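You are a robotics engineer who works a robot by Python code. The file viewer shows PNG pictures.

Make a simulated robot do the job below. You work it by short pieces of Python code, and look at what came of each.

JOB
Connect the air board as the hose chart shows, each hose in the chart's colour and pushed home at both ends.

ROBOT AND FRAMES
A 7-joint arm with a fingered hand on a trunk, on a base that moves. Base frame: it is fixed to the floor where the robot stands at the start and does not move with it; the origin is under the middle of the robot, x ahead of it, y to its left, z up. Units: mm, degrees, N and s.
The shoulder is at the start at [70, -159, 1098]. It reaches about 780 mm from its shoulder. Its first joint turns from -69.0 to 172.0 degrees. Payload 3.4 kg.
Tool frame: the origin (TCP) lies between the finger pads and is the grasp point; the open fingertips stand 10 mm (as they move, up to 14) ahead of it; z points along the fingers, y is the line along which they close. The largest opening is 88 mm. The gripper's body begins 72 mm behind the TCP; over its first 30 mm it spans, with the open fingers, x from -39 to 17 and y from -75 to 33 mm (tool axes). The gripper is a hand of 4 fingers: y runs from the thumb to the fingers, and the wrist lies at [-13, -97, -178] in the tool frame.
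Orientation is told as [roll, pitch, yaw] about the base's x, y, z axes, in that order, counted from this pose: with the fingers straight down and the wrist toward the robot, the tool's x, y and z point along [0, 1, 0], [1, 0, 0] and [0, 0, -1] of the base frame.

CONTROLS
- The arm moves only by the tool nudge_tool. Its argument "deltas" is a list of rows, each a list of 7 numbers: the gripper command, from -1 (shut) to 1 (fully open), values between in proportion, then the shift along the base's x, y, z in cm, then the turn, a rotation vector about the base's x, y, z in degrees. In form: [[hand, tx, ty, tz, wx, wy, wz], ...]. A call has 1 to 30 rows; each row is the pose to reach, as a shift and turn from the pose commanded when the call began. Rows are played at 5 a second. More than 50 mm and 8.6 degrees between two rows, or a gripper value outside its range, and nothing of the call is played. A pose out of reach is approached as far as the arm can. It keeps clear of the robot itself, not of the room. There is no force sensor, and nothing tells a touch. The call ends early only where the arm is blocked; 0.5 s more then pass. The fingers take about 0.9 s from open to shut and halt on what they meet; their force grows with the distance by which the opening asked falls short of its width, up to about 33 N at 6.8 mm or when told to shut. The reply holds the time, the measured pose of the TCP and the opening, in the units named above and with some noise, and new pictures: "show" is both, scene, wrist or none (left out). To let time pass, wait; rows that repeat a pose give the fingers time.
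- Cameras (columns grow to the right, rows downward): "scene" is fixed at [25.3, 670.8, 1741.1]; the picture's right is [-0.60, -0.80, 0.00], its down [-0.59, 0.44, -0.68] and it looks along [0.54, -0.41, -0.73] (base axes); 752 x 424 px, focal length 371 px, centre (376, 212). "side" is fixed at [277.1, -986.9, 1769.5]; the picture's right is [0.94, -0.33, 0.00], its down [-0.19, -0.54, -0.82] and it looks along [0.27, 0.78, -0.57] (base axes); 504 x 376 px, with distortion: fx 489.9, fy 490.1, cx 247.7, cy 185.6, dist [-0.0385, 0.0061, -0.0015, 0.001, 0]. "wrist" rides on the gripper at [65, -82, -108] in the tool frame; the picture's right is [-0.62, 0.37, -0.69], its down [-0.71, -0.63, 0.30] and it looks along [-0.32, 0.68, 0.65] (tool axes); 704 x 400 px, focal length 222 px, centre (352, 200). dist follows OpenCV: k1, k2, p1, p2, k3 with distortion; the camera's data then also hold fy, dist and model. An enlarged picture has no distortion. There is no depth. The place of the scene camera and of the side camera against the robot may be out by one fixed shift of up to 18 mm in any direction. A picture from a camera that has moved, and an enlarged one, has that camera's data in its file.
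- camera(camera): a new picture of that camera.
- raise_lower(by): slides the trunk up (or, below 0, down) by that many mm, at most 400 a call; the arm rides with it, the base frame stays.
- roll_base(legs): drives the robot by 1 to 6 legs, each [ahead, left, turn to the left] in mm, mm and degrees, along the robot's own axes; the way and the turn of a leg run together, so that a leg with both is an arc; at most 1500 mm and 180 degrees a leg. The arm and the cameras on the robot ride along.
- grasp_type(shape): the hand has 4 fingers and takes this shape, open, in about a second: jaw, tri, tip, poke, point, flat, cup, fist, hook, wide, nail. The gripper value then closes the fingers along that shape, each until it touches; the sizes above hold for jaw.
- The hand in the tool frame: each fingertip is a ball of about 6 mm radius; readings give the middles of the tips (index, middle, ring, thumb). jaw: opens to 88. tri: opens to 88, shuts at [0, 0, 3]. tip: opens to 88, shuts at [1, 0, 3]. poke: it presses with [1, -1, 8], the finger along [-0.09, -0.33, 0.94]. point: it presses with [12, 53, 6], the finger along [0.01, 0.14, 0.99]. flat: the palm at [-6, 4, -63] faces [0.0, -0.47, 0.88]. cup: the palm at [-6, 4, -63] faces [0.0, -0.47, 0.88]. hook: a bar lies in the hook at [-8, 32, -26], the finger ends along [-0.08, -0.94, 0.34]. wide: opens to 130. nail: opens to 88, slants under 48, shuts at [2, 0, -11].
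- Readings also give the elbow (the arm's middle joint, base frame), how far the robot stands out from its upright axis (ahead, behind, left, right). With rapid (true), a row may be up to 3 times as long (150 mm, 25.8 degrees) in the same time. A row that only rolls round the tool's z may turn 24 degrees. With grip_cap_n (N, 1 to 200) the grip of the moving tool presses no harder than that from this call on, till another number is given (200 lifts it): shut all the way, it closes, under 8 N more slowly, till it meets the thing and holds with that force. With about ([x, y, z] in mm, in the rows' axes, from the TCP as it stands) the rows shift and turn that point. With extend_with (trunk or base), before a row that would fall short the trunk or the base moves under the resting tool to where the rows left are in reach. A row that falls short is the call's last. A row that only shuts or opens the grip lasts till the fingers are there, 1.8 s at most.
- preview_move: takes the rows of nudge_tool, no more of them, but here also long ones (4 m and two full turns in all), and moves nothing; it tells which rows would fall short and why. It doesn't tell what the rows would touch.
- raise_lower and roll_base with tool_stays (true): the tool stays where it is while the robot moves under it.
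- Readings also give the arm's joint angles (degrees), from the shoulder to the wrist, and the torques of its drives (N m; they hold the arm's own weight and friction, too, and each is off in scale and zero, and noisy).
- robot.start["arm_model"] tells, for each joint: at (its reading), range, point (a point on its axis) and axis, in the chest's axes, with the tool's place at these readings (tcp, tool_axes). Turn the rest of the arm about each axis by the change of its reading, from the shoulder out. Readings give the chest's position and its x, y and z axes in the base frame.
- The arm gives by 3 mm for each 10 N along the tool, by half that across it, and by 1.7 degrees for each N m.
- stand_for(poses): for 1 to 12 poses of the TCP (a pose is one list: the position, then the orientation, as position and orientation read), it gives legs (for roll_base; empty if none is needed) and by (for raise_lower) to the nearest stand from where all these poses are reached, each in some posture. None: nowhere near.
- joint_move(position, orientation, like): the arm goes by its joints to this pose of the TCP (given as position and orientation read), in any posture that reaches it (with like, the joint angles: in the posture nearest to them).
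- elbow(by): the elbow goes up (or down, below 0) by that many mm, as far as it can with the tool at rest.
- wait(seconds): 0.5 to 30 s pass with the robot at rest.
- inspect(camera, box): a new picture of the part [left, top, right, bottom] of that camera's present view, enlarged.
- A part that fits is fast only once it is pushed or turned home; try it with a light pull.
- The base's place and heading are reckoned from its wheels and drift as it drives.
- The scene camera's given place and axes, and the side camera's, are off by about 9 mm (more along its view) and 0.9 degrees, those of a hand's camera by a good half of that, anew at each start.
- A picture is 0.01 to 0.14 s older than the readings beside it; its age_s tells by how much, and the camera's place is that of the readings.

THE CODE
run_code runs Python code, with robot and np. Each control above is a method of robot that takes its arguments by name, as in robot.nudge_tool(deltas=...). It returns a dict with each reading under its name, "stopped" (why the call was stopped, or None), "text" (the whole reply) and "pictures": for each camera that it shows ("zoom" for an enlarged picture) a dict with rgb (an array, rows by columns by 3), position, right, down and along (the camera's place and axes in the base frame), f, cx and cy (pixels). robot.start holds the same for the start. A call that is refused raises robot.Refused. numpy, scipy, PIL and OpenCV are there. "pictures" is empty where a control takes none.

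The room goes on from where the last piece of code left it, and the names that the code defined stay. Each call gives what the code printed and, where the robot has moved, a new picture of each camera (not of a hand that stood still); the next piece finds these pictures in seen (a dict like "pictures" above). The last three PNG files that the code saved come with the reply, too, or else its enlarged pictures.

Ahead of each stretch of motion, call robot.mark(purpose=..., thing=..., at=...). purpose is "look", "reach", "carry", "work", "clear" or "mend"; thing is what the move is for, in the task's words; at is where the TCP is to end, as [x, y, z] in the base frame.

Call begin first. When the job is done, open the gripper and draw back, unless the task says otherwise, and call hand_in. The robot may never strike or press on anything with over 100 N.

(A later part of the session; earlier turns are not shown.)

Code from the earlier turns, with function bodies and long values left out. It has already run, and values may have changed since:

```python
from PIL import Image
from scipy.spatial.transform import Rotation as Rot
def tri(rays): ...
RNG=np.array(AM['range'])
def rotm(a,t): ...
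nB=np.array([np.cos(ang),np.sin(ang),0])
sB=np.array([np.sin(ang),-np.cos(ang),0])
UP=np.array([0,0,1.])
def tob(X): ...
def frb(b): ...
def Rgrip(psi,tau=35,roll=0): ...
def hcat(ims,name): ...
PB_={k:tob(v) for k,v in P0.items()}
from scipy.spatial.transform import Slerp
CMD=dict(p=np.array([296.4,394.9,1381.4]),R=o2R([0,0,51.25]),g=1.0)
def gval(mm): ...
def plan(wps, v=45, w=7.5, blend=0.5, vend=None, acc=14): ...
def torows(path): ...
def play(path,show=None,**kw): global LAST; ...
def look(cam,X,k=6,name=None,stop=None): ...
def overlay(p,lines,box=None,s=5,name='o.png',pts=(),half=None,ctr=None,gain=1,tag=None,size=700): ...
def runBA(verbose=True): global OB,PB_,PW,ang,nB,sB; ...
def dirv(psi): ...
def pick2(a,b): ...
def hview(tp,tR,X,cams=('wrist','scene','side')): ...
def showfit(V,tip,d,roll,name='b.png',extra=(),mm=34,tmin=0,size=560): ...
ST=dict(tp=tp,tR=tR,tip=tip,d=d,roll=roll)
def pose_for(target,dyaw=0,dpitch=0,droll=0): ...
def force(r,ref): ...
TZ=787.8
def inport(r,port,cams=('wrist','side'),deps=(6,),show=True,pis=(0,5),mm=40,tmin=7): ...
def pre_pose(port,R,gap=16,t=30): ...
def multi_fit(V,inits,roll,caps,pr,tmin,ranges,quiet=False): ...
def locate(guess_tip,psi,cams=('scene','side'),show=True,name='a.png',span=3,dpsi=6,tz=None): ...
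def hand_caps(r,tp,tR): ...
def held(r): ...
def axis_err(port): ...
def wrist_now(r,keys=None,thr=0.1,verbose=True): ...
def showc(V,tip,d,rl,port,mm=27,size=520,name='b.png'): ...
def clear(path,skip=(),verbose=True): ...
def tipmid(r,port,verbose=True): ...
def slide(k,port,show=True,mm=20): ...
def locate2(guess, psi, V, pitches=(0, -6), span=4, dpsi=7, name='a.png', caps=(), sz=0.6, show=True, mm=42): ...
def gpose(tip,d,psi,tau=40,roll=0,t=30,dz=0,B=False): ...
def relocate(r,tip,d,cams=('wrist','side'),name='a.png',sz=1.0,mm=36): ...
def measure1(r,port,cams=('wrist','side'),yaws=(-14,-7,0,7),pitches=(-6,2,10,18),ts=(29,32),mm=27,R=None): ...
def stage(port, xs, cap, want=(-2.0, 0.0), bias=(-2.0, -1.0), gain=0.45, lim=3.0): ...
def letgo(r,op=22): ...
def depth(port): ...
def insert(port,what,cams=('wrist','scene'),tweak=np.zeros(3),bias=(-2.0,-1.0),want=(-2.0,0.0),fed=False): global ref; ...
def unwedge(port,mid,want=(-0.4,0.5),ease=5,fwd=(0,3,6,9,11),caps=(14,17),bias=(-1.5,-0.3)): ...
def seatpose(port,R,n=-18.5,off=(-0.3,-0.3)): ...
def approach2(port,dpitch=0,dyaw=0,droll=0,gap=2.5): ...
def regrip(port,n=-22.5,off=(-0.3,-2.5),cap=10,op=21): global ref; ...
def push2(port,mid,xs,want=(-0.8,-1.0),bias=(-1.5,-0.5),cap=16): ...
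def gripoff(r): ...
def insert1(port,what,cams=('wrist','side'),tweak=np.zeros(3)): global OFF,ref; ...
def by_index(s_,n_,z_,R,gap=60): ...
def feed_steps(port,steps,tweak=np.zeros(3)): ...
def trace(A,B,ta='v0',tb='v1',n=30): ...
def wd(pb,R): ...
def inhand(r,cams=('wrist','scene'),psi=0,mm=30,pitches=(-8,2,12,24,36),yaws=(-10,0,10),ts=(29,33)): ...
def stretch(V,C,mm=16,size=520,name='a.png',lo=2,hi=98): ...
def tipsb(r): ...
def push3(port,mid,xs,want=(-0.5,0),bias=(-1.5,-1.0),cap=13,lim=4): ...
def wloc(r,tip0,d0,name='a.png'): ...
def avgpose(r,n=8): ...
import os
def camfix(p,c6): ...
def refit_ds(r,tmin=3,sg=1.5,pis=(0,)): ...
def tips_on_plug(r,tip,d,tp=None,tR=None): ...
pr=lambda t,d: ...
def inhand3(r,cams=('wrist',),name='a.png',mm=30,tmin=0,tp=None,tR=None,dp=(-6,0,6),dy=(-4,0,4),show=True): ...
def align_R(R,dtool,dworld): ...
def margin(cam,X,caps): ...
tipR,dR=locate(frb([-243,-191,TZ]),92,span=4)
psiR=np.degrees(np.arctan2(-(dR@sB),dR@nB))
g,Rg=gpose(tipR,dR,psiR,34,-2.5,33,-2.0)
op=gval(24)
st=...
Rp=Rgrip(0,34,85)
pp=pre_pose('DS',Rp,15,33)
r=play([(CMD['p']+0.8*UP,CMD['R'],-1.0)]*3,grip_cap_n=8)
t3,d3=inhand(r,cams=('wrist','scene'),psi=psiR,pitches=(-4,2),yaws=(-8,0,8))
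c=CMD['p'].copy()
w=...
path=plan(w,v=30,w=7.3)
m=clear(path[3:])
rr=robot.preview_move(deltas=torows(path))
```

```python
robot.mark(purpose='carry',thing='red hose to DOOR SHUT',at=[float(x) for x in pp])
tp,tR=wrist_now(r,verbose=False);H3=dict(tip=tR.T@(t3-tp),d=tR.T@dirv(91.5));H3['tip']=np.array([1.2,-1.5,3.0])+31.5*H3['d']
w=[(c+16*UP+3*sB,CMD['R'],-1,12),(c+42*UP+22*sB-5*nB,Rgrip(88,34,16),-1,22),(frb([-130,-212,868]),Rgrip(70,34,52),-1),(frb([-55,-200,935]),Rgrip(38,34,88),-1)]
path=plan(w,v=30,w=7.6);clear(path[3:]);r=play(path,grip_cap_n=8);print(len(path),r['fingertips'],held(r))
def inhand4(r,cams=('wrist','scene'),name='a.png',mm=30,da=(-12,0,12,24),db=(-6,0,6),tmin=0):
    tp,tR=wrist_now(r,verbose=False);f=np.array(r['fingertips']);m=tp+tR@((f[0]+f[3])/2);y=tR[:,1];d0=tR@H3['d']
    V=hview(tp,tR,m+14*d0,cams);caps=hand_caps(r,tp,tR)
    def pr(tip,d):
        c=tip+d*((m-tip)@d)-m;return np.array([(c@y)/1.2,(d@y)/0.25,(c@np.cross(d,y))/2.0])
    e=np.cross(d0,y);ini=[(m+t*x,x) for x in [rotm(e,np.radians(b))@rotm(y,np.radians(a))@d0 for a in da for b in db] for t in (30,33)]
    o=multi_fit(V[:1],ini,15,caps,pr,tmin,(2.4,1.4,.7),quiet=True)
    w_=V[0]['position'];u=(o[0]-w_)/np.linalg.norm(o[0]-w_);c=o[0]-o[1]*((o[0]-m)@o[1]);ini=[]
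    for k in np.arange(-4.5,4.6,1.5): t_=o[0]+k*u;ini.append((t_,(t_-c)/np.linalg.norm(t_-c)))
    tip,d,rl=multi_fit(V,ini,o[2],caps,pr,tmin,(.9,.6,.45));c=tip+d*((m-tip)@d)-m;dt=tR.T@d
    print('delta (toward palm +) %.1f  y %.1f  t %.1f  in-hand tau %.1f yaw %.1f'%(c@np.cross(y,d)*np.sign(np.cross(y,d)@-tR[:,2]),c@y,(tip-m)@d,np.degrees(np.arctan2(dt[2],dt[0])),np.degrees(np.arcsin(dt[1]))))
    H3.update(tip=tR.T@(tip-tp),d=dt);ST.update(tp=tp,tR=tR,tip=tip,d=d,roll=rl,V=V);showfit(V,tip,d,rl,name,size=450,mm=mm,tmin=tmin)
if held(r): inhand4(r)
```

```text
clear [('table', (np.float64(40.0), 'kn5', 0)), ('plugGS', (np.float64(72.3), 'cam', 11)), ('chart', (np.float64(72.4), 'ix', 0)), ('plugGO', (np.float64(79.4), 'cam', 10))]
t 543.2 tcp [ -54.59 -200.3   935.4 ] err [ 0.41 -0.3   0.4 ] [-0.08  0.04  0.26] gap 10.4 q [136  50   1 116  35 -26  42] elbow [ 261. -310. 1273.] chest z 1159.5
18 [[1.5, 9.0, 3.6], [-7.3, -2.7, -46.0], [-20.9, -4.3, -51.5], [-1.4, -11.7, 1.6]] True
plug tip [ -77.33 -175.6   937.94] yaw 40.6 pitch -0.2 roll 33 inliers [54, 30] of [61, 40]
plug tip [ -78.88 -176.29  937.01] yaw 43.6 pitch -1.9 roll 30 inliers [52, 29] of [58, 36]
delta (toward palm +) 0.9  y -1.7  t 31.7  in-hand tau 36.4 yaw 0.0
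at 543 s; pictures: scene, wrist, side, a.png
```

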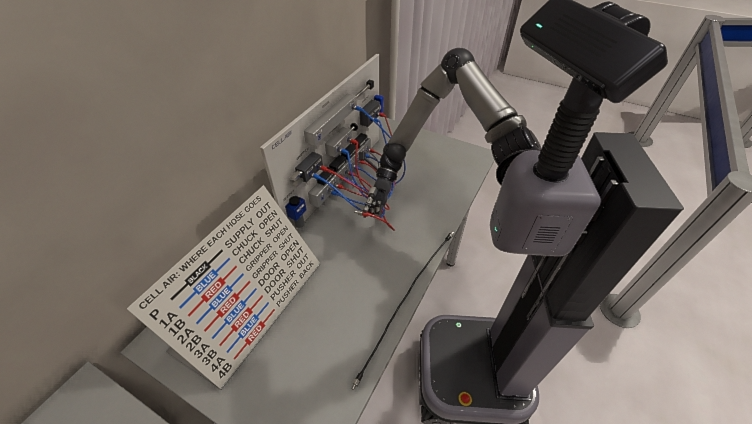

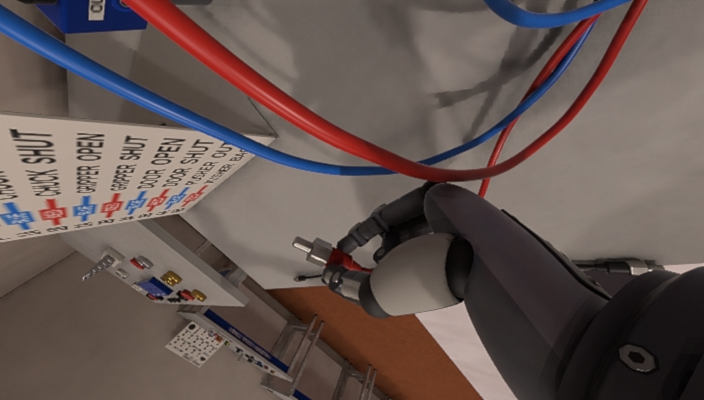

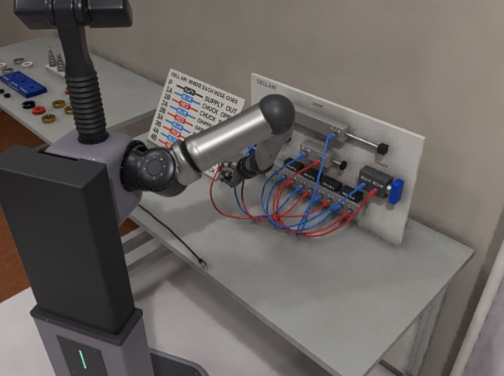

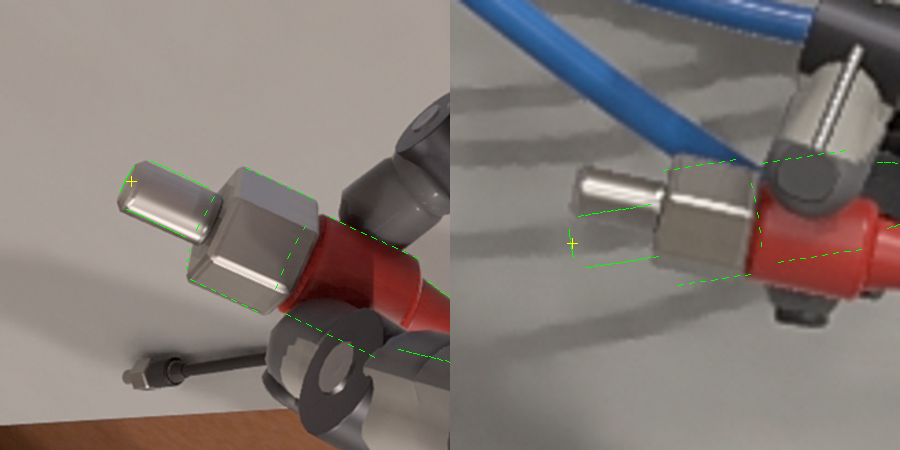

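```python
X,e=pick2(('v0',130,182),('v1',575-450,191));print(tob(X),e)
def refit4(r,X,sg=0.8,name='a.png',mm=30,tmin=0):
    V=ST['V'];tp,tR=ST['tp'],ST['tR'];f=np.array(r['fingertips']);m=tp+tR@((f[0]+f[3])/2);y=tR[:,1];caps=hand_caps(r,tp,tR);d0=(X-m)/np.linalg.norm(X-m);e=np.cross(d0,y)
    def pr(tip,d):
        c=tip+d*((m-tip)@d)-m;return np.r_[(c@y)/1.5,(c@np.cross(d,y))/3.0,(tip-X)/sg]
    ini=[(X,rotm(e,np.radians(b))@rotm(y,np.radians(a))@d0) for a in(-6,0,6) for b in(-3,3)]
    o=multi_fit(V,ini,15,caps,pr,tmin,(1.6,1.0,.6),quiet=True)
    tip,d,rl=multi_fit(V,[(o[0]+x*o[1],o[1]) for x in(-.7,0,.7)],None,caps,pr,tmin,(.9,.6,.45));c=tip+d*((m-tip)@d)-m;dt=tR.T@d
    print('delta (toward palm +) %.1f  y %.1f  t %.1f  in-hand tau %.1f yaw %.1f'%(c@np.cross(y,d)*np.sign(np.cross(y,d)@-tR[:,2]),c@y,(tip-m)@d,np.degrees(np.arctan2(dt[2],dt[0])),np.degrees(np.arcsin(dt[1]))))
    H3.update(tip=tR.T@(tip-tp),d=dt);ST.update(tip=tip,d=d,roll=rl);showfit(V,tip,d,rl,name,size=450,mm=mm,tmin=tmin)
refit4(r,X)
```

```text
[ -71.82 -173.04  941.57] [0.1990019859398318, 0.19900198593984258]
plug tip [ -71.92 -172.86  941.93] yaw 25.0 pitch 13.5 roll -4 inliers [35, 43] of [45, 50]
plug tip [ -71.97 -173.04  941.94] yaw 25.2 pitch 13.6 roll -5 inliers [36, 38] of [45, 49]
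delta (toward palm +) -1.7  y 1.7  t 31.4  in-hand tau 20.4 yaw -13.2
at 543 s; pictures: a.png
```

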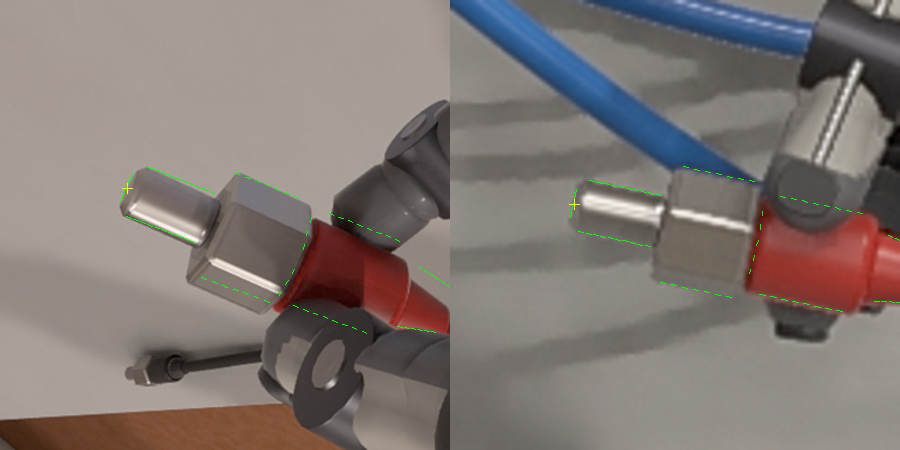

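```python
V=ST['V'];tp,tR=ST['tp'],ST['tR'];f=np.array(r['fingertips']);m=tp+tR@((f[0]+f[3])/2);y=tR[:,1];caps=hand_caps(r,tp,tR)
d0=ST['d'].copy();X0=ST['tip'].copy();res=[]
for i,p in enumerate(V):
    pr=lambda t,d:np.r_[(t-X0)/4.0,(d-d0)/0.3]
    u=(X0-p['position']);u/=np.linalg.norm(u);nn=np.cross(u,d0);nn/=np.linalg.norm(nn)
    ini=[(X0+a*nn,rotm(u,np.radians(b))@rotm(nn,np.radians(c_))@d0) for a in(-1,1) for b in(-9,0,9) for c_ in(-10,0,10)]
    o=multi_fit([p],ini,15,caps,pr,0,(2.0,1.2,.7),quiet=True)
    t_,d_,rl_=multi_fit([p],[(o[0]+x*o[1],o[1]) for x in(-.7,0,.7)],None,caps,pr,0,(.9,.6,.45));res.append((t_,d_,rl_));showfit([p],t_,d_,rl_,'k%d.png'%i,size=450,mm=30)
N=[np.cross(t_-p['position'],d_) for (t_,d_,_),p in zip(res,V)];N=[n_/np.linalg.norm(n_) for n_ in N];dd=np.cross(*N);dd/=np.linalg.norm(dd);dd*=np.sign(dd@d0)
dt=tR.T@dd;print('dir yaw %.1f pitch %.1f in-hand tau %.1f yaw %.1f'%(np.degrees(np.arctan2(-(dd@sB),dd@nB)),np.degrees(np.arcsin(dd[2])),np.degrees(np.arctan2(dt[2],dt[0])),np.degrees(np.arcsin(dt[1]))),'plane angle',np.degrees(np.arccos(N[0]@N[1])))
for n_,p in zip(N,V): print('pinch middle off plane %.1f'%((m-p['position'])@n_),'normal in tool',tR.T@n_)
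hcat([Image.open('k0.png'),Image.open('k1.png')],'a.png');os.remove('k0.png');os.remove('k1.png')
```

```text
plug tip [ -70.5  -172.35  942.71] yaw 22.9 pitch 11.0 roll 30 inliers [61] of [63]
plug tip [ -70.67 -172.39  942.64] yaw 23.2 pitch 10.9 roll 30 inliers [60] of [62]
plug tip [ -72.66 -172.88  942.68] yaw 22.2 pitch 10.4 roll 2 inliers [52] of [56]
plug tip [ -72.85 -173.    942.93] yaw 22.1 pitch 10.3 roll 2 inliers [52] of [57]
dir yaw 22.8 pitch 11.0 in-hand tau 18.2 yaw -10.6 plane angle 103.56043680038594
pinch middle off plane 1.0 normal in tool [ 0.3   0.88 -0.38]
pinch middle off plane 2.5 normal in tool [ 0.13 -0.64 -0.76]
at 543 s; pictures: a.png
```

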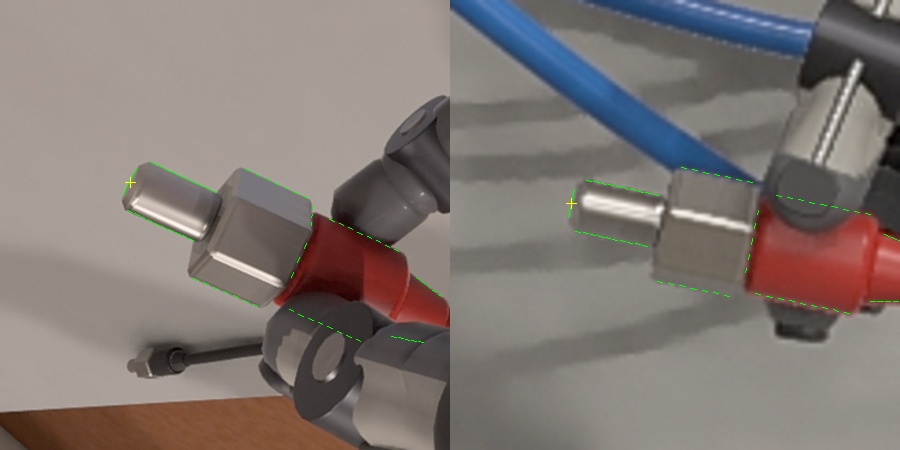

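```python
ims=[]
fw=tp+np.array(r['fingertips'])@tR.T
Vs=V+[look('side',m,6)]
for i,p in enumerate(Vs):
    L=[]
    for j in (0,3):
        u=fw[j]-p['position'];u/=np.linalg.norm(u);a=np.cross(u,UP);a/=np.linalg.norm(a);b=np.cross(u,a);L.append([fw[j]+6*(np.cos(x)*a+np.sin(x)*b) for x in np.linspace(0,2*np.pi,40)])
    q=dict(p);q['rgb']=np.clip((p['rgb'].astype(float)-10)*1.6,0,255)
    ims.append(overlay(q,L,name=None,pts=[m],ctr=m+6*dd,half=26*p['f']/((m-p['position'])@p['along']),gain=1.4,size=600))
hcat(ims,'a.png')
```

```text
at 543 s; pictures: a.png
```

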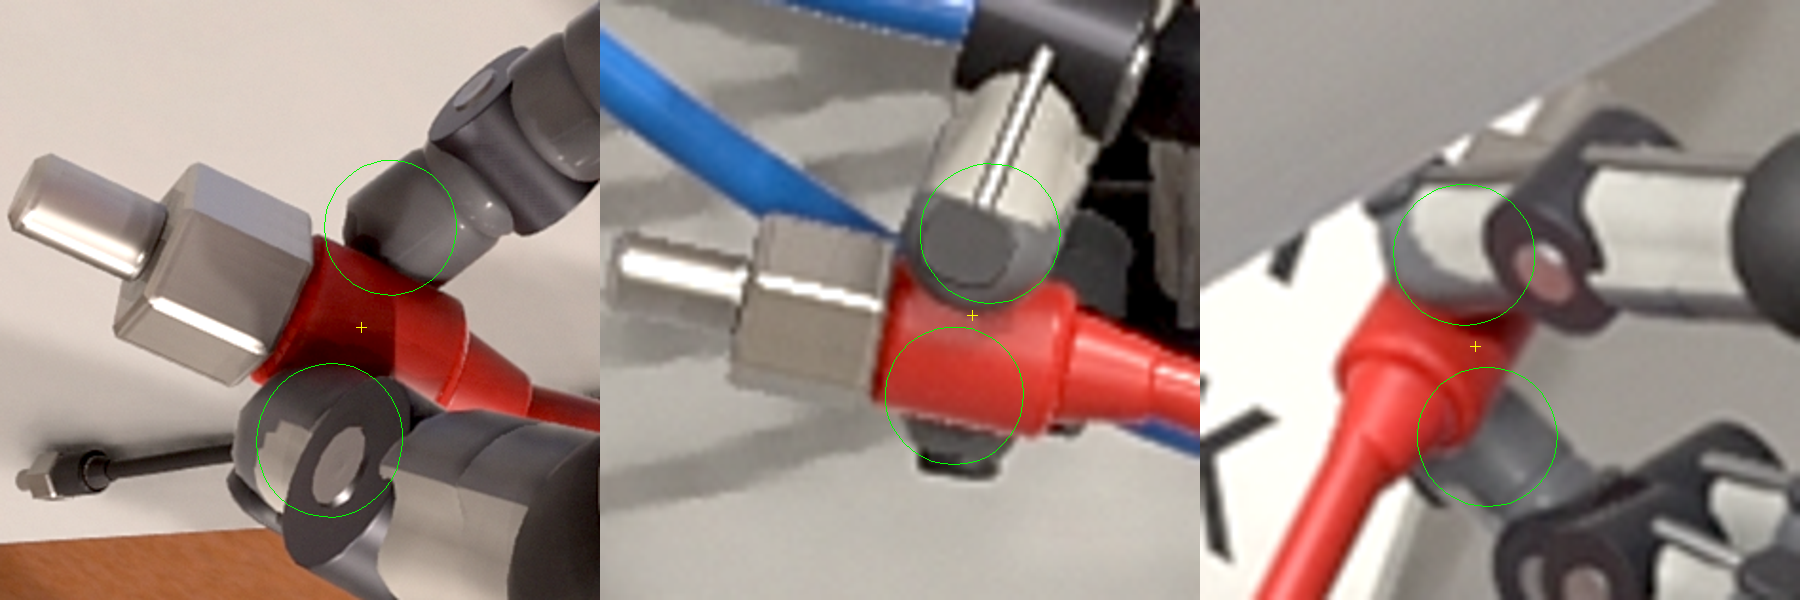

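```python
dt2=np.array([np.cos(np.radians(20)),-np.tan(np.radians(13)),np.sin(np.radians(20))]);dt2/=np.linalg.norm(dt2)
H3.update(d=dt2,tip=np.array([-0.6,-1.2,4.8])+31.5*dt2)
Rp=align_R(Rgrip(0,20,86),dt2,nB);pp=PW['DS']-9*nB-Rp@H3['tip']
Rm=Slerp([0,1],Rot.from_matrix(np.array([CMD['R'],Rp])))(0.7).as_matrix()
w=[(frb([8,-140,1040]),Rm,-1),(pp-30*nB-3*UP,Rp,-1),(pp,Rp,-1,18)]
path=plan(w,v=34,w=7.5);print([round(wd(tob(p),R)) for p,R,_ in path]);m_=clear(path);m2=clear([(pp+24*nB,Rp,-1)]);rr=robot.preview_move(deltas=torows(path+[(pp+30*nB,Rp,-1)]));print(len(path),rr['text'].split('\n')[0])
def fit2(r,cams=('wrist','scene'),tmin=0,name='a.png',mm=28,span=14,tp=None,tR=None,port=None):
    if tp is None: tp,tR=wrist_now(r)
    f=np.array(r['fingertips']);m=tp+tR@((f[0]+f[3])/2);y=tR[:,1];caps=hand_caps(r,tp,tR);d0=tR@H3['d'];X0=tp+tR@H3['tip'];c0=X0-31*d0
    V=hview(tp,tR,X0-14*d0,cams);res=[]
    for p in V[:2]:
        pr=lambda t,d:np.r_[(t-31*d-c0)/2.5,(d-d0)/0.35]
        u=(X0-p['position']);u/=np.linalg.norm(u);nn=np.cross(u,d0);nn/=np.linalg.norm(nn);ini=[]
        for a in(-1.5,1.5):
            for b in np.linspace(-span,span,5):
                x=rotm(np.cross(d0,nn),np.radians(b))@d0;ini.append((c0+a*nn+31*x,x))
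        o=multi_fit([p],ini,15,caps,pr,tmin,(2.2,1.3,.7),quiet=True);res.append(o)
    N=[np.cross(o[0]-p['position'],o[1]) for o,p in zip(res,V)];N=[n_/np.linalg.norm(n_) for n_ in N];dd=np.cross(*N);dd/=np.linalg.norm(dd);dd*=np.sign(dd@d0)
    X,e=tri([(p['position'],(o[0]-p['position'])/np.linalg.norm(o[0]-p['position'])) for o,p in zip(res,V)]);print('tip rays miss by %.1f'%(2*e[0]))
    pr=lambda t,d:np.r_[(t-X)/1.0,(d-dd)/0.05]
    tip,d,rl=multi_fit(V,[(X+x*dd,dd) for x in(-.7,0,.7)],None,caps,pr,tmin,(1.2,.8,.5));c=tip+d*((m-tip)@d)-m;dt=tR.T@d
    print('delta (toward palm +) %.1f  y %.1f  t %.1f  in-hand tau %.1f yaw %.1f'%(c@np.cross(y,d)*np.sign(np.cross(y,d)@-tR[:,2]),c@y,(tip-m)@d,np.degrees(np.arctan2(dt[2],dt[0])),np.degrees(np.arcsin(dt[1]))))
    H3.update(tip=tR.T@(tip-tp),d=dt);ST.update(tp=tp,tR=tR,tip=tip,d=d,roll=rl,V=V)
    if port: print('tip - port',tob(tip)-PB_[port],'axis at face',axis_err(port));showc(V,tip,d,rl,port,mm=mm,name=name)
    else: showfit(V,tip,d,rl,name,size=450,mm=mm,tmin=tmin)
if min(m_,m2)>6 and 'every row is in reach' in rr['text']:
    r=play(path,grip_cap_n=8);print(r['fingertips'],held(r))
    if held(r): fit2(r,cams=('wrist','scene','side'),port='DS')
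```

```text
[350, 348, 347, 349, 356, 369, 389, 410, 427, 440, 445]
clear [('board', (np.float64(25.9), 'cam', 10)), ('door', (np.float64(37.7), 'th', 10)), ('grip', (np.float64(69.0), 'ix', 10)), ('plugDO', (np.float64(70.7), 'w2', 10))]
clear [('board', (np.float64(12.4), 'cam', 0)), ('door', (np.float64(15.0), 'th', 0)), ('grip', (np.float64(55.5), 'ix', 0)), ('push', (np.float64(60.7), 'ix2', 0))]
11 every row is in reach
t 545.9 tcp [  32.24  -40.84 1081.5 ] err [0.52 0.98 1.03] [ 0.06  0.34 -0.01] gap 7.5 q [150  29 -18  89  40 -56  86] elbow [ 196. -342. 1354.] chest z 1159.5
[[1.2, 8.9, 3.7], [-7.2, -2.1, -48.9], [-20.9, -3.3, -55.2], [-1.3, -11.1, 2.1]] True
ports [] corr [0. 0. 0.] res -1.0
tip rays miss by 0.5
plug tip [  22.31   -9.27 1082.23] yaw 6.3 pitch 3.5 roll 31 inliers [49, 40, 18] of [56, 47, 24]
plug tip [  22.3    -9.25 1082.23] yaw 6.3 pitch 3.5 roll 31 inliers [50, 38, 18] of [55, 47, 24]
delta (toward palm +) -3.3  y 0.6  t 31.4  in-hand tau 26.3 yaw -17.1
tip - port [-4.64 -9.27  1.17] axis at face [-5.67  1.74]
at 546 s; pictures: scene, wrist, side, a.png
```

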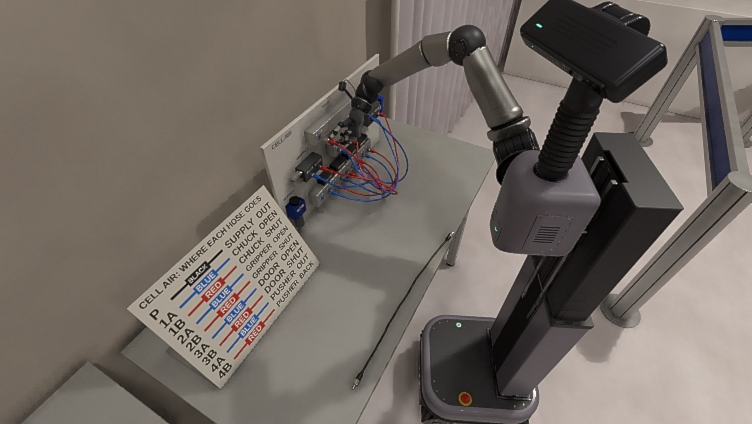

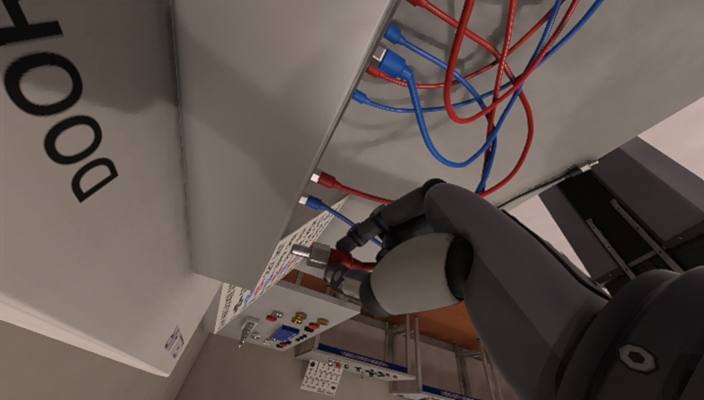

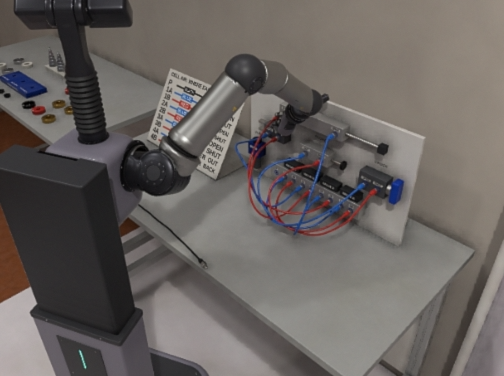

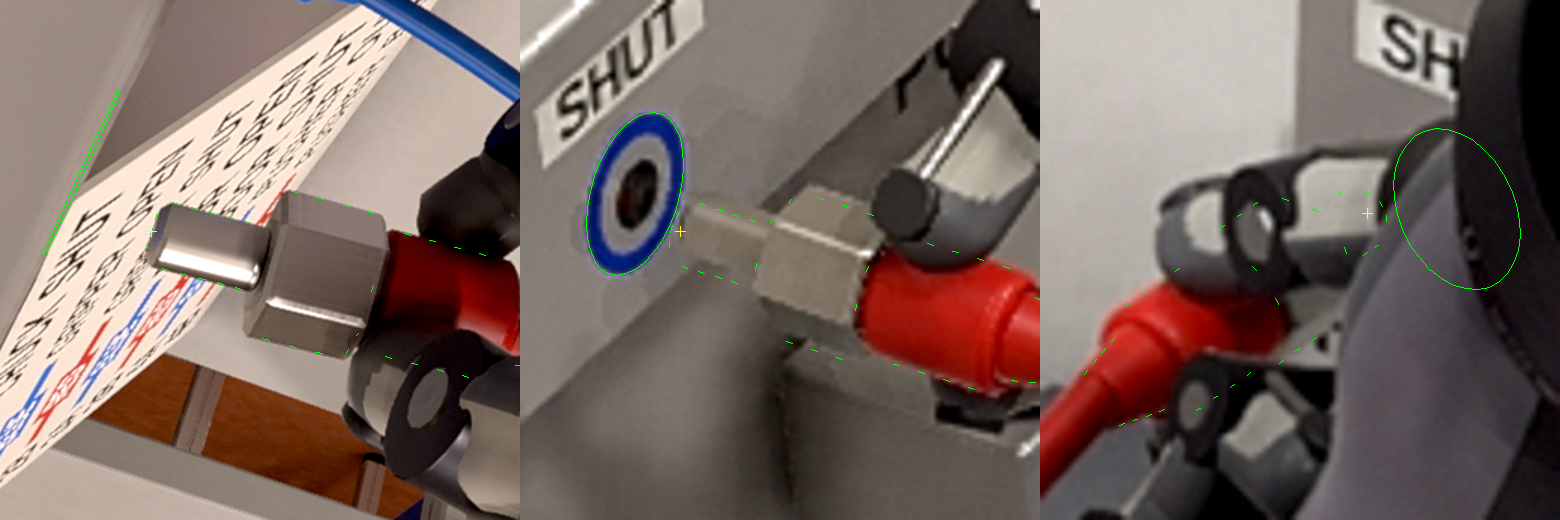

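```python
tp,tR=ST['tp'],ST['tR'];out=[]
for key in ('GS','GO','PO'):
    V=hview(tp,tR,PW[key]-22*nB,('wrist',));t0=PW[key]+12*nB
    pr=lambda t,d:np.r_[(t-t0)/2.0,(d-nB)/0.015]
    t_,d_,rl_=multi_fit(V,[(t0+a*sB+b*nB,nB) for a in(-1,1) for b in(-1,1)],None,(),pr,14,(1.6,1.0,.6),quiet=True)
    c_=t_-25*d_;c0=t0-25*nB;u=(c0-V[0]['position']);u/=np.linalg.norm(u);e_=c_-c0;e_-=u*(e_@u);out.append(e_);print(key,np.round([e_@sB,e_@nB,e_[2]],2),'ray',np.round([u@sB,u@nB,u[2]],2));showfit(V,t_,d_,rl_,'k%s.png'%key,size=330,mm=30,tmin=14)
hcat([Image.open('k%s.png'%k) for k in ('GS','GO','PO')],'b.png');[os.remove('k%s.png'%k) for k in ('GS','GO','PO')]
tp2=tp-0.7*np.mean(out[:2],0)
fit2(r,cams=('wrist','scene'),port='DS',tp=tp2,tR=tR,span=6,mm=20);print(robot.camera(camera='wrist').get('clock'))
```

```text
GS [ 0.29  0.72 -0.34] ray [-0.67 -0.07 -0.74]
GO [ 0.38  0.44 -0.48] ray [-0.75 -0.06 -0.65]
PO [ 0.36  0.89 -0.16] ray [-0.21 -0.09 -0.97]
tip rays miss by 0.8
plug tip [  23.44   -9.55 1083.29] yaw 4.9 pitch 4.3 roll -26 inliers [53, 44] of [54, 57]
plug tip [  23.48   -9.58 1083.3 ] yaw 4.9 pitch 4.4 roll 34 inliers [53, 42] of [57, 51]
delta (toward palm +) -2.7  y 0.3  t 31.4  in-hand tau 24.8 yaw -17.9
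tip - port [-3.51 -9.55  2.22] axis at face [-4.33  2.95]
None
at 546 s; pictures: b.png, a.png
```

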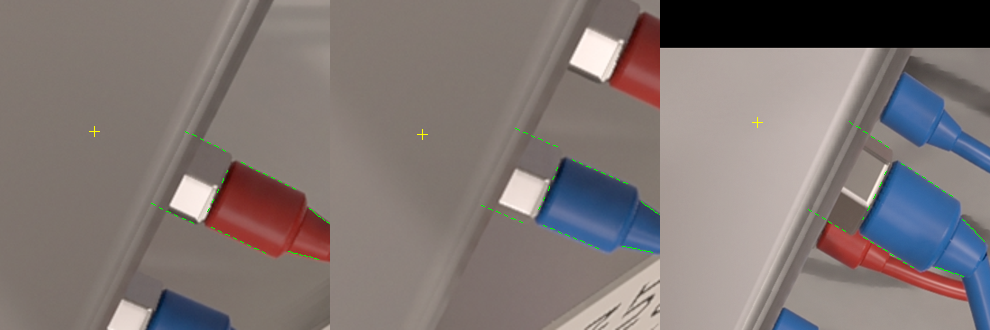

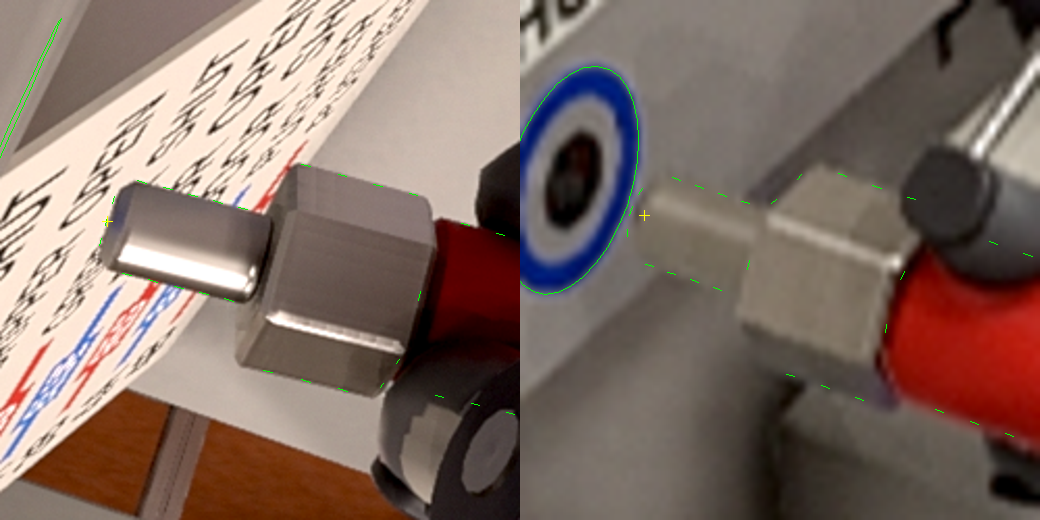

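```python
robot.mark(purpose='work',thing='push red plug into DOOR SHUT',at=[float(x) for x in CMD['p']+21*nB])
def fixpose(r,keys=('GS','GO'),k=0.8):
    tp,tR=wrist_now(r,verbose=False);out=[]
    for key in keys:
        V=hview(tp,tR,PW[key]-22*nB,('wrist',));t0=PW[key]+12*nB
        pr=lambda t,d:np.r_[(t-t0)/2.0,(d-nB)/0.015]
        try: t_,d_,rl_=multi_fit(V,[(t0+a*sB+b*nB,nB) for a in(-1,1) for b in(-1,1)],None,(),pr,14,(1.6,1.0,.6),quiet=True)
        except IndexError: continue
        c_=t_-25*d_;c0=t0-25*nB;u=(c0-V[0]['position']);u/=np.linalg.norm(u);e_=c_-c0;e_-=u*(e_@u);print(key,np.round([e_@sB,e_@nB,e_[2]],2))
        if np.linalg.norm(e_)<2.2: out.append(e_)
    return (tp-k*np.mean(out,0) if out else tp),tR
Q=rotm(sB,np.radians(-2.5))@rotm(UP,np.radians(-2.0));d_=Q@ST['d'];p_,R_=pose_for(PW['DS']-3.2*d_,dyaw=-2.0,dpitch=-2.5);clear([(p_+18*nB,R_,-1)])
r=play([((CMD['p']+p_)/2,Slerp([0,1],Rot.from_matrix(np.array([CMD['R'],R_])))(0.5).as_matrix(),-1),(p_,R_,-1)]);print(r['fingertips'],held(r))
tp,tR=fixpose(r);fit2(r,cams=('wrist','scene'),port='DS',tp=tp,tR=tR,span=5,mm=20)
```

```text
clear [('board', (np.float64(9.9), 'cam', 0)), ('door', (np.float64(14.4), 'th', 0)), ('grip', (np.float64(57.4), 'ix', 0)), ('push', (np.float64(60.4), 'ix', 0))]
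t 547.1 tcp [  33.81  -36.71 1078.7 ] err [-0.44 -0.9  -0.86] [ 0.19 -0.    0.02] gap 7.5 q [149  28 -19  88  40 -57  88] elbow [ 197. -337. 1355.] chest z 1159.5
[[1.2, 8.9, 3.7], [-7.2, -2.1, -48.9], [-20.9, -3.3, -55.2], [0.0, -10.5, 2.5]] True
GS [ 0.03  0.72 -0.12]
GO [ 0.17  0.31 -0.24]
tip rays miss by 1.2
plug tip [  27.29   -3.86 1079.2 ] yaw 2.2 pitch 0.9 roll -25 inliers [52, 49] of [57, 57]
plug tip [  27.28   -3.86 1079.19] yaw 2.2 pitch 0.9 roll -25 inliers [53, 48] of [57, 57]
delta (toward palm +) -3.3  y 0.2  t 31.0  in-hand tau 24.1 yaw -16.6
tip - port [ 0.34 -3.86 -1.86] axis at face [ 0.19 -1.8 ]
at 547 s; pictures: scene, wrist, side, a.png
```

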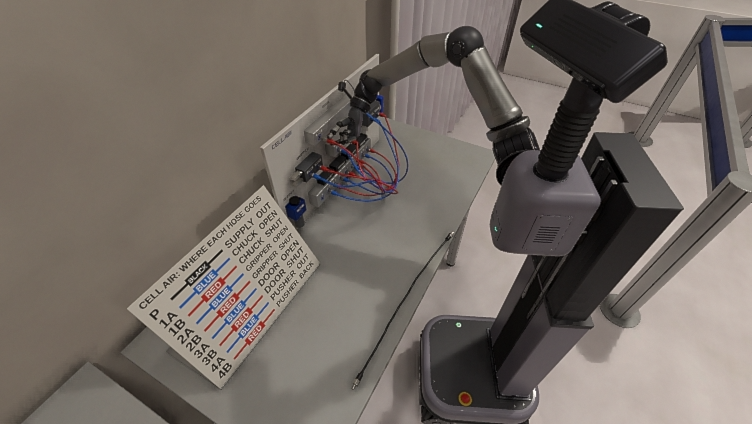

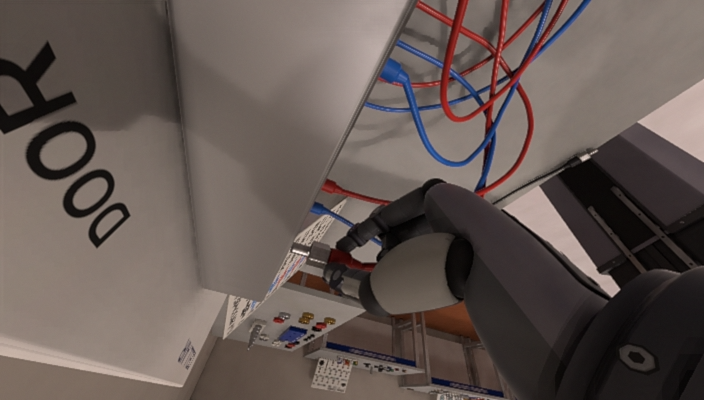

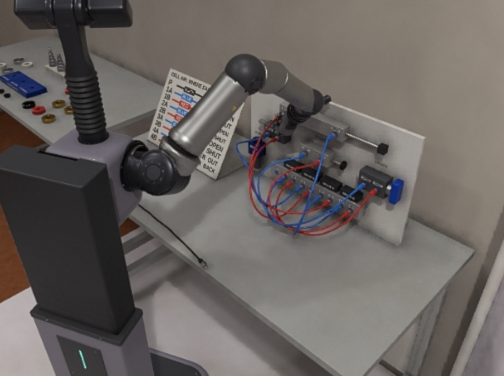

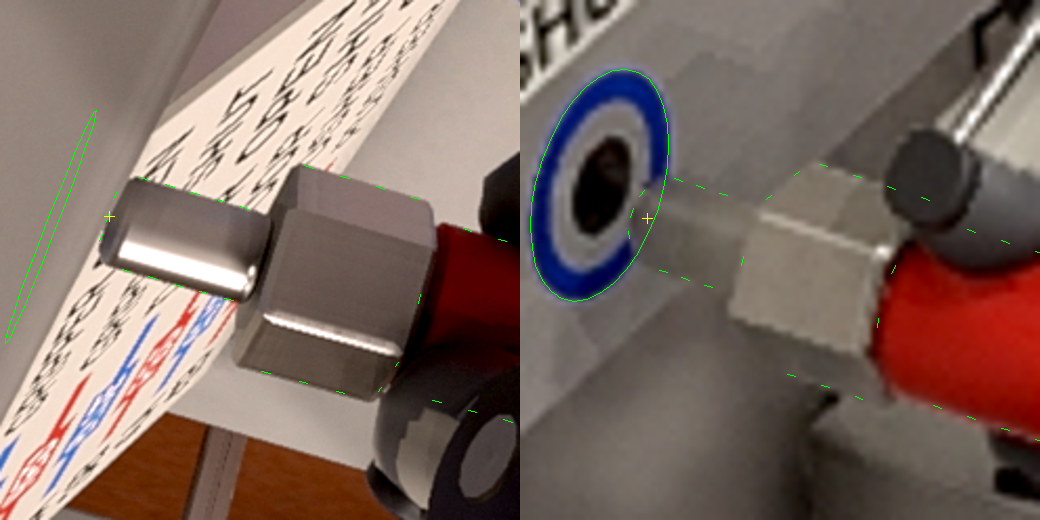

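```python
ref=dict(r);c=CMD['p']+1.9*UP-0.2*sB
r=play([(c+1.0*nB,CMD['R'],-1),(c+3.8*nB,CMD['R'],-1),(c+6.5*nB-0.2*sB,CMD['R'],-1),(c+9.2*nB-0.9*sB,CMD['R'],-1),(c+11.8*nB-1.6*sB,CMD['R'],-1)]);print('F',force(r,ref),r['fingertips'],held(r))
inport(r,'DS',cams=('scene','wrist'),deps=(1,3,5),pis=(0,5),tmin=5,mm=26);mid=tipmid(r,'DS');o=gripoff(r)
```

```text
t 548.5 tcp [  33.37  -25.58 1080.7 ] err [ 0.91 -1.57 -0.76] [0.11 0.06 0.22] gap 7.4 q [146  28 -18  84  40 -59  90] elbow [ 187. -329. 1348.] chest z 1160.4
F [-0.11  4.48  0.58] [[0.3, 10.4, 4.6], [-7.2, -2.1, -48.9], [-20.9, -3.3, -55.2], [-1.2, -11.4, 2.2]] True
ports [] corr [0. 0. 0.] res -1.0
plug tip [  27.2     5.61 1081.2 ] yaw 0.8 pitch 0.5 roll 35 inliers [35, 39] of [49, 44]
plug tip [  27.09    5.36 1081.19] yaw 0.8 pitch 0.5 roll 37 inliers [35, 36] of [45, 42]
tips rel port [  2.72 -27.35 -10.74] [  3.08 -23.67  10.93] tool err [ 0.73 -2.44 -0.35]
index [  2.72 -27.35 -10.74] thumb [  3.08 -23.67  10.93] mid [  2.9  -25.51   0.09]
axis - fingertip middle (s,z) [-2.24 -0.2 ] t 31.2
at 549 s; pictures: scene, wrist, side, b.png
```

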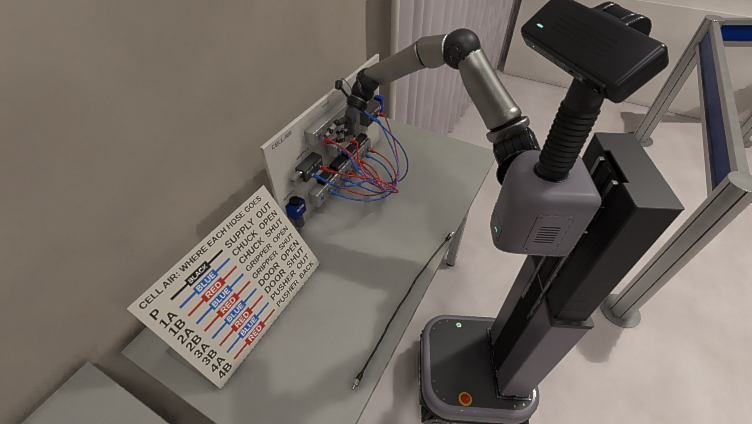

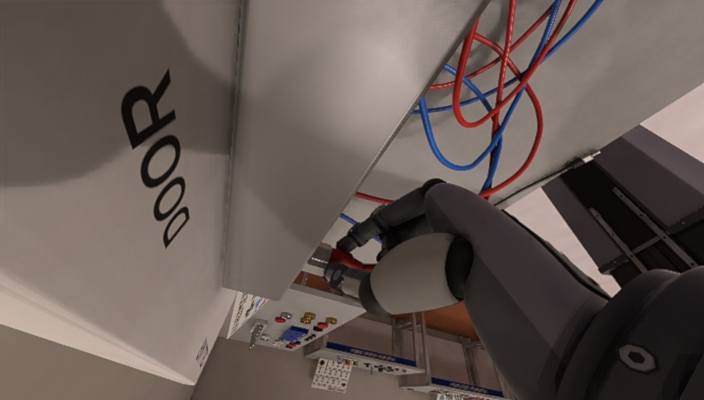

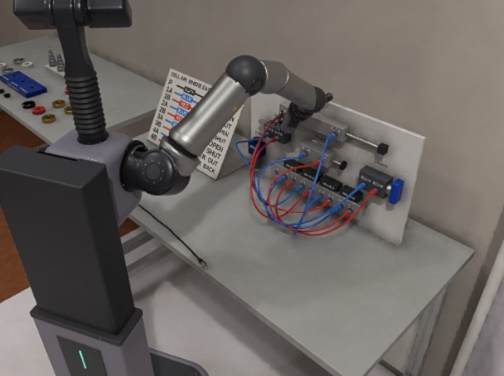

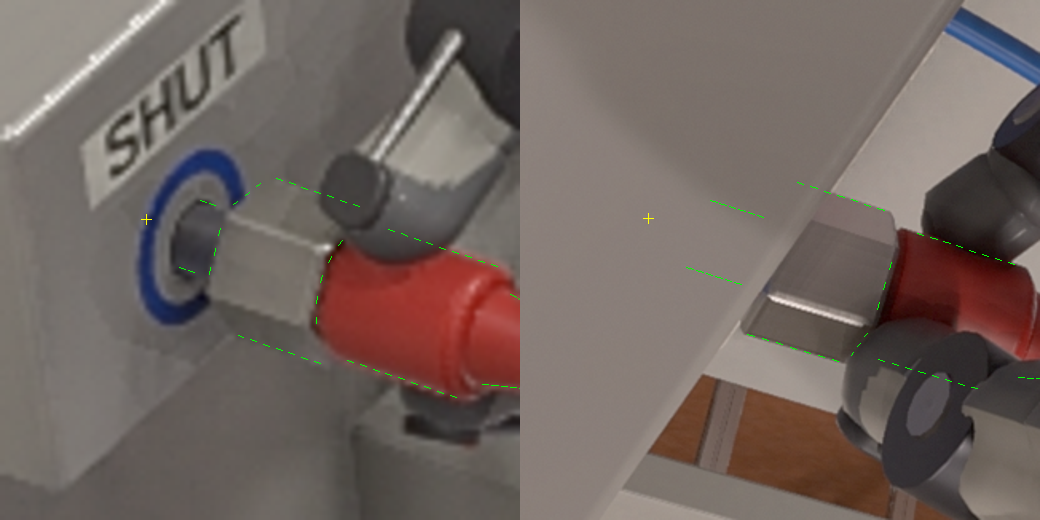

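```python
c=CMD['p'].copy()
r=play([(c+x*nB-s_*sB,CMD['R'],-1) for x,s_ in((1.5,1.0),(4,1.8),(6.5,2.5))],grip_cap_n=12);print('F',force(r,ref),r['fingertips'],held(r))
inport(r,'DS',cams=('scene','wrist'),deps=(6,8,10),pis=(0,4),tmin=8,mm=26);mid=tipmid(r,'DS');o=gripoff(r);clear([(np.array(r['position'])+6*nB,CMD['R'],-1)])
```

```text
t 549.7 tcp [  32.99  -22.27 1081.9 ] err [ 3.03 -4.76  0.44] [ 0.03  0.12 -0.07] gap 8.5 q [145  28 -17  82  40 -59  90] elbow [ 188. -326. 1344.] chest z 1159.5
F [-3.55  5.37  1.11] [[0.9, 7.9, 2.5], [-7.0, -1.7, -48.2], [-20.3, -3.5, -55.2], [0.0, -9.5, 2.0]] False
ports [] corr [0. 0. 0.] res -1.0
plug tip [  26.67    7.11 1082.08] yaw -3.6 pitch 2.6 roll -4 inliers [41, 16] of [46, 17]
plug tip [  26.16    7.09 1082.34] yaw -1.1 pitch 4.7 roll -18 inliers [42, 12] of [45, 15]
tips rel port [  4.72 -22.52  -8.05] [  3.82 -18.81   8.95] tool err [ 3.2  -4.57 -0.26]
index [  4.72 -22.52  -8.05] thumb [  3.82 -18.81   8.95] mid [  4.27 -20.66   0.45]
axis - fingertip middle (s,z) [-6.27 -0.65] t 27.4
clear [('board', (np.float64(11.7), 'cam', 0)), ('door', (np.float64(14.1), 'th', 0)), ('grip', (np.float64(57.5), 'ix', 0)), ('push', (np.float64(62.2), 'ix', 0))]
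at 550 s; pictures: scene, wrist, side, b.png
```

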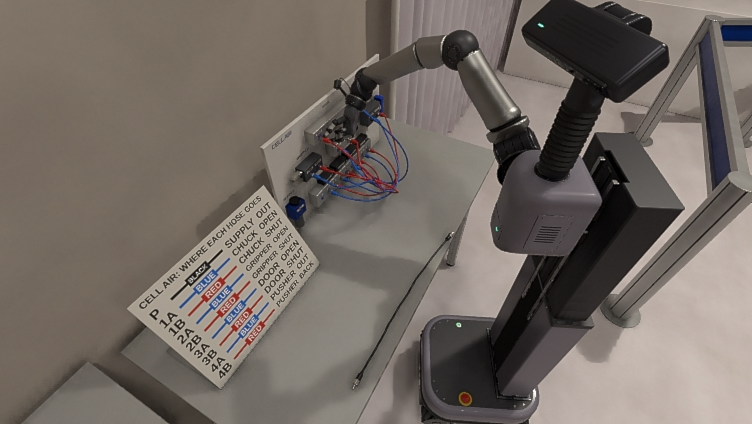

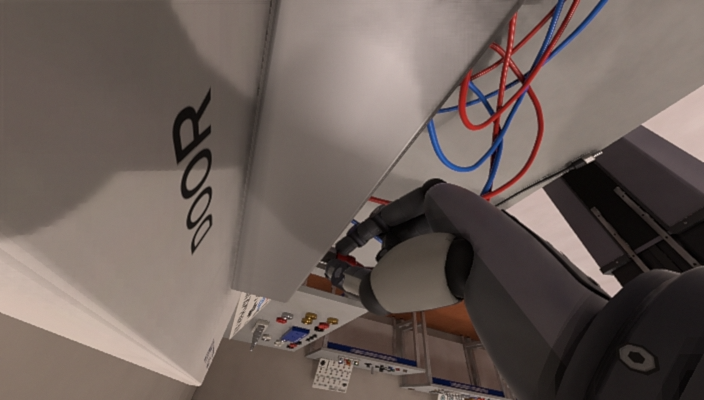

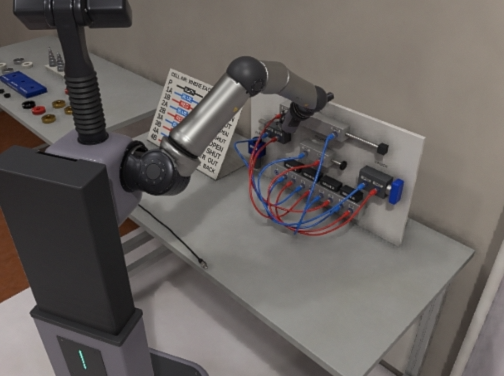

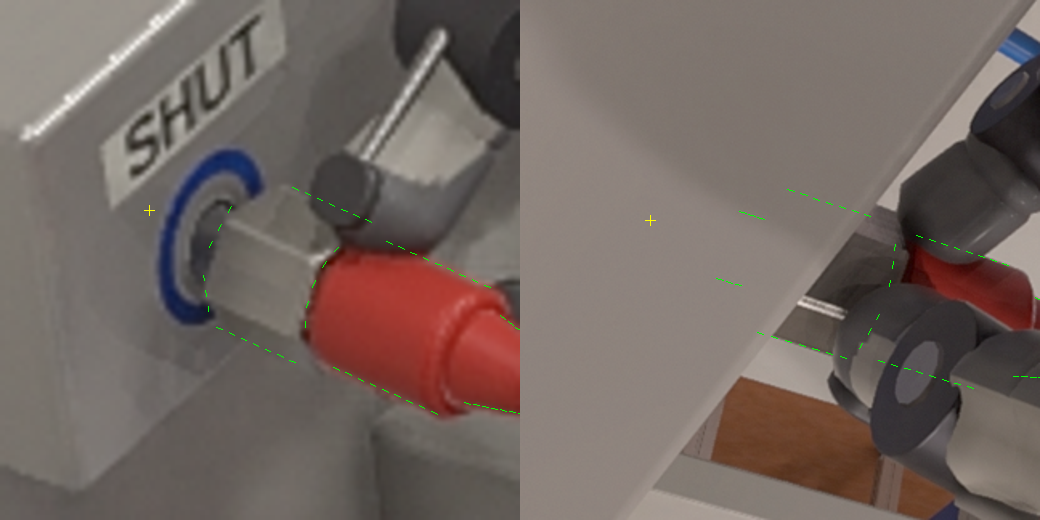

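```python
Rn=Rgrip(0,31,86);p_=seatpose('DS',Rn,-25.5,(-1.8,-1.2));e=np.array(r['position'])-CMD['p'];a=CMD['p']+e;op=gval(24)
robot.mark(purpose='mend',thing='plug part way in DOOR SHUT',at=[float(x) for x in p_])
sl=Slerp([0,1],Rot.from_matrix(np.array([CMD['R'],Rn])));path=[(a-1*nB,CMD['R'],op),(a-2*nB,CMD['R'],op)]+[(a*(1-u)+p_*u-2*(1-u)*nB,sl(u).as_matrix(),op) for u in(.3,.65,1)]
clear(path+[(p_+10*nB,Rn,op)]);rr=robot.preview_move(deltas=torows(path+[(p_+18*nB,Rn,op)]));print(rr['text'].split('\n')[0])
r=play(path);ref=dict(r);print(r['fingertips'])
inport(r,'DS',cams=('scene','wrist'),deps=(5,7,9),pis=(0,5),tmin=7,mm=28);mid=tipmid(r,'DS');o=gripoff(r)
```

```text
clear [('board', (np.float64(14.3), 'cam', 0)), ('door', (np.float64(19.4), 'ix', 5)), ('grip', (np.float64(50.1), 'ix', 5)), ('push', (np.float64(60.0), 'ix2', 5))]
every row is in reach
t 551.4 tcp [  26.77  -27.91 1078.3 ] err [-0.43 -0.5  -0.9 ] [-0.09  0.19  0.06] gap 23.7 q [157  33 -15 102  47 -30  73] elbow [ 225. -360. 1362.] chest z 1161.6
[[-0.3, 18.2, 3.3], [-6.7, -4.3, -39.6], [-20.5, -5.9, -46.8], [0.4, -19.8, 3.1]]
ports [('DS', 0.23)] corr [-0.24 -0.2  -0.21] res 0.1
plug tip [  27.25    6.73 1081.16] yaw -1.6 pitch 3.9 roll 31 inliers [38, 59] of [43, 59]
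plug tip [  27.38    6.73 1081.26] yaw -1.8 pitch 4.1 roll 29 inliers [37, 59] of [42, 59]
tips rel port [ -1.6  -27.07 -20.58] [ -3.7  -26.42  17.36] tool err [-0.14 -1.03 -0.36]
index [ -1.6  -27.07 -20.58] thumb [ -3.7  -26.42  17.36] mid [ -2.65 -26.75  -1.61]
axis - fingertip middle (s,z) [ 2.02 -0.59] t 33.6
at 551 s; pictures: scene, wrist, side, b.png
```

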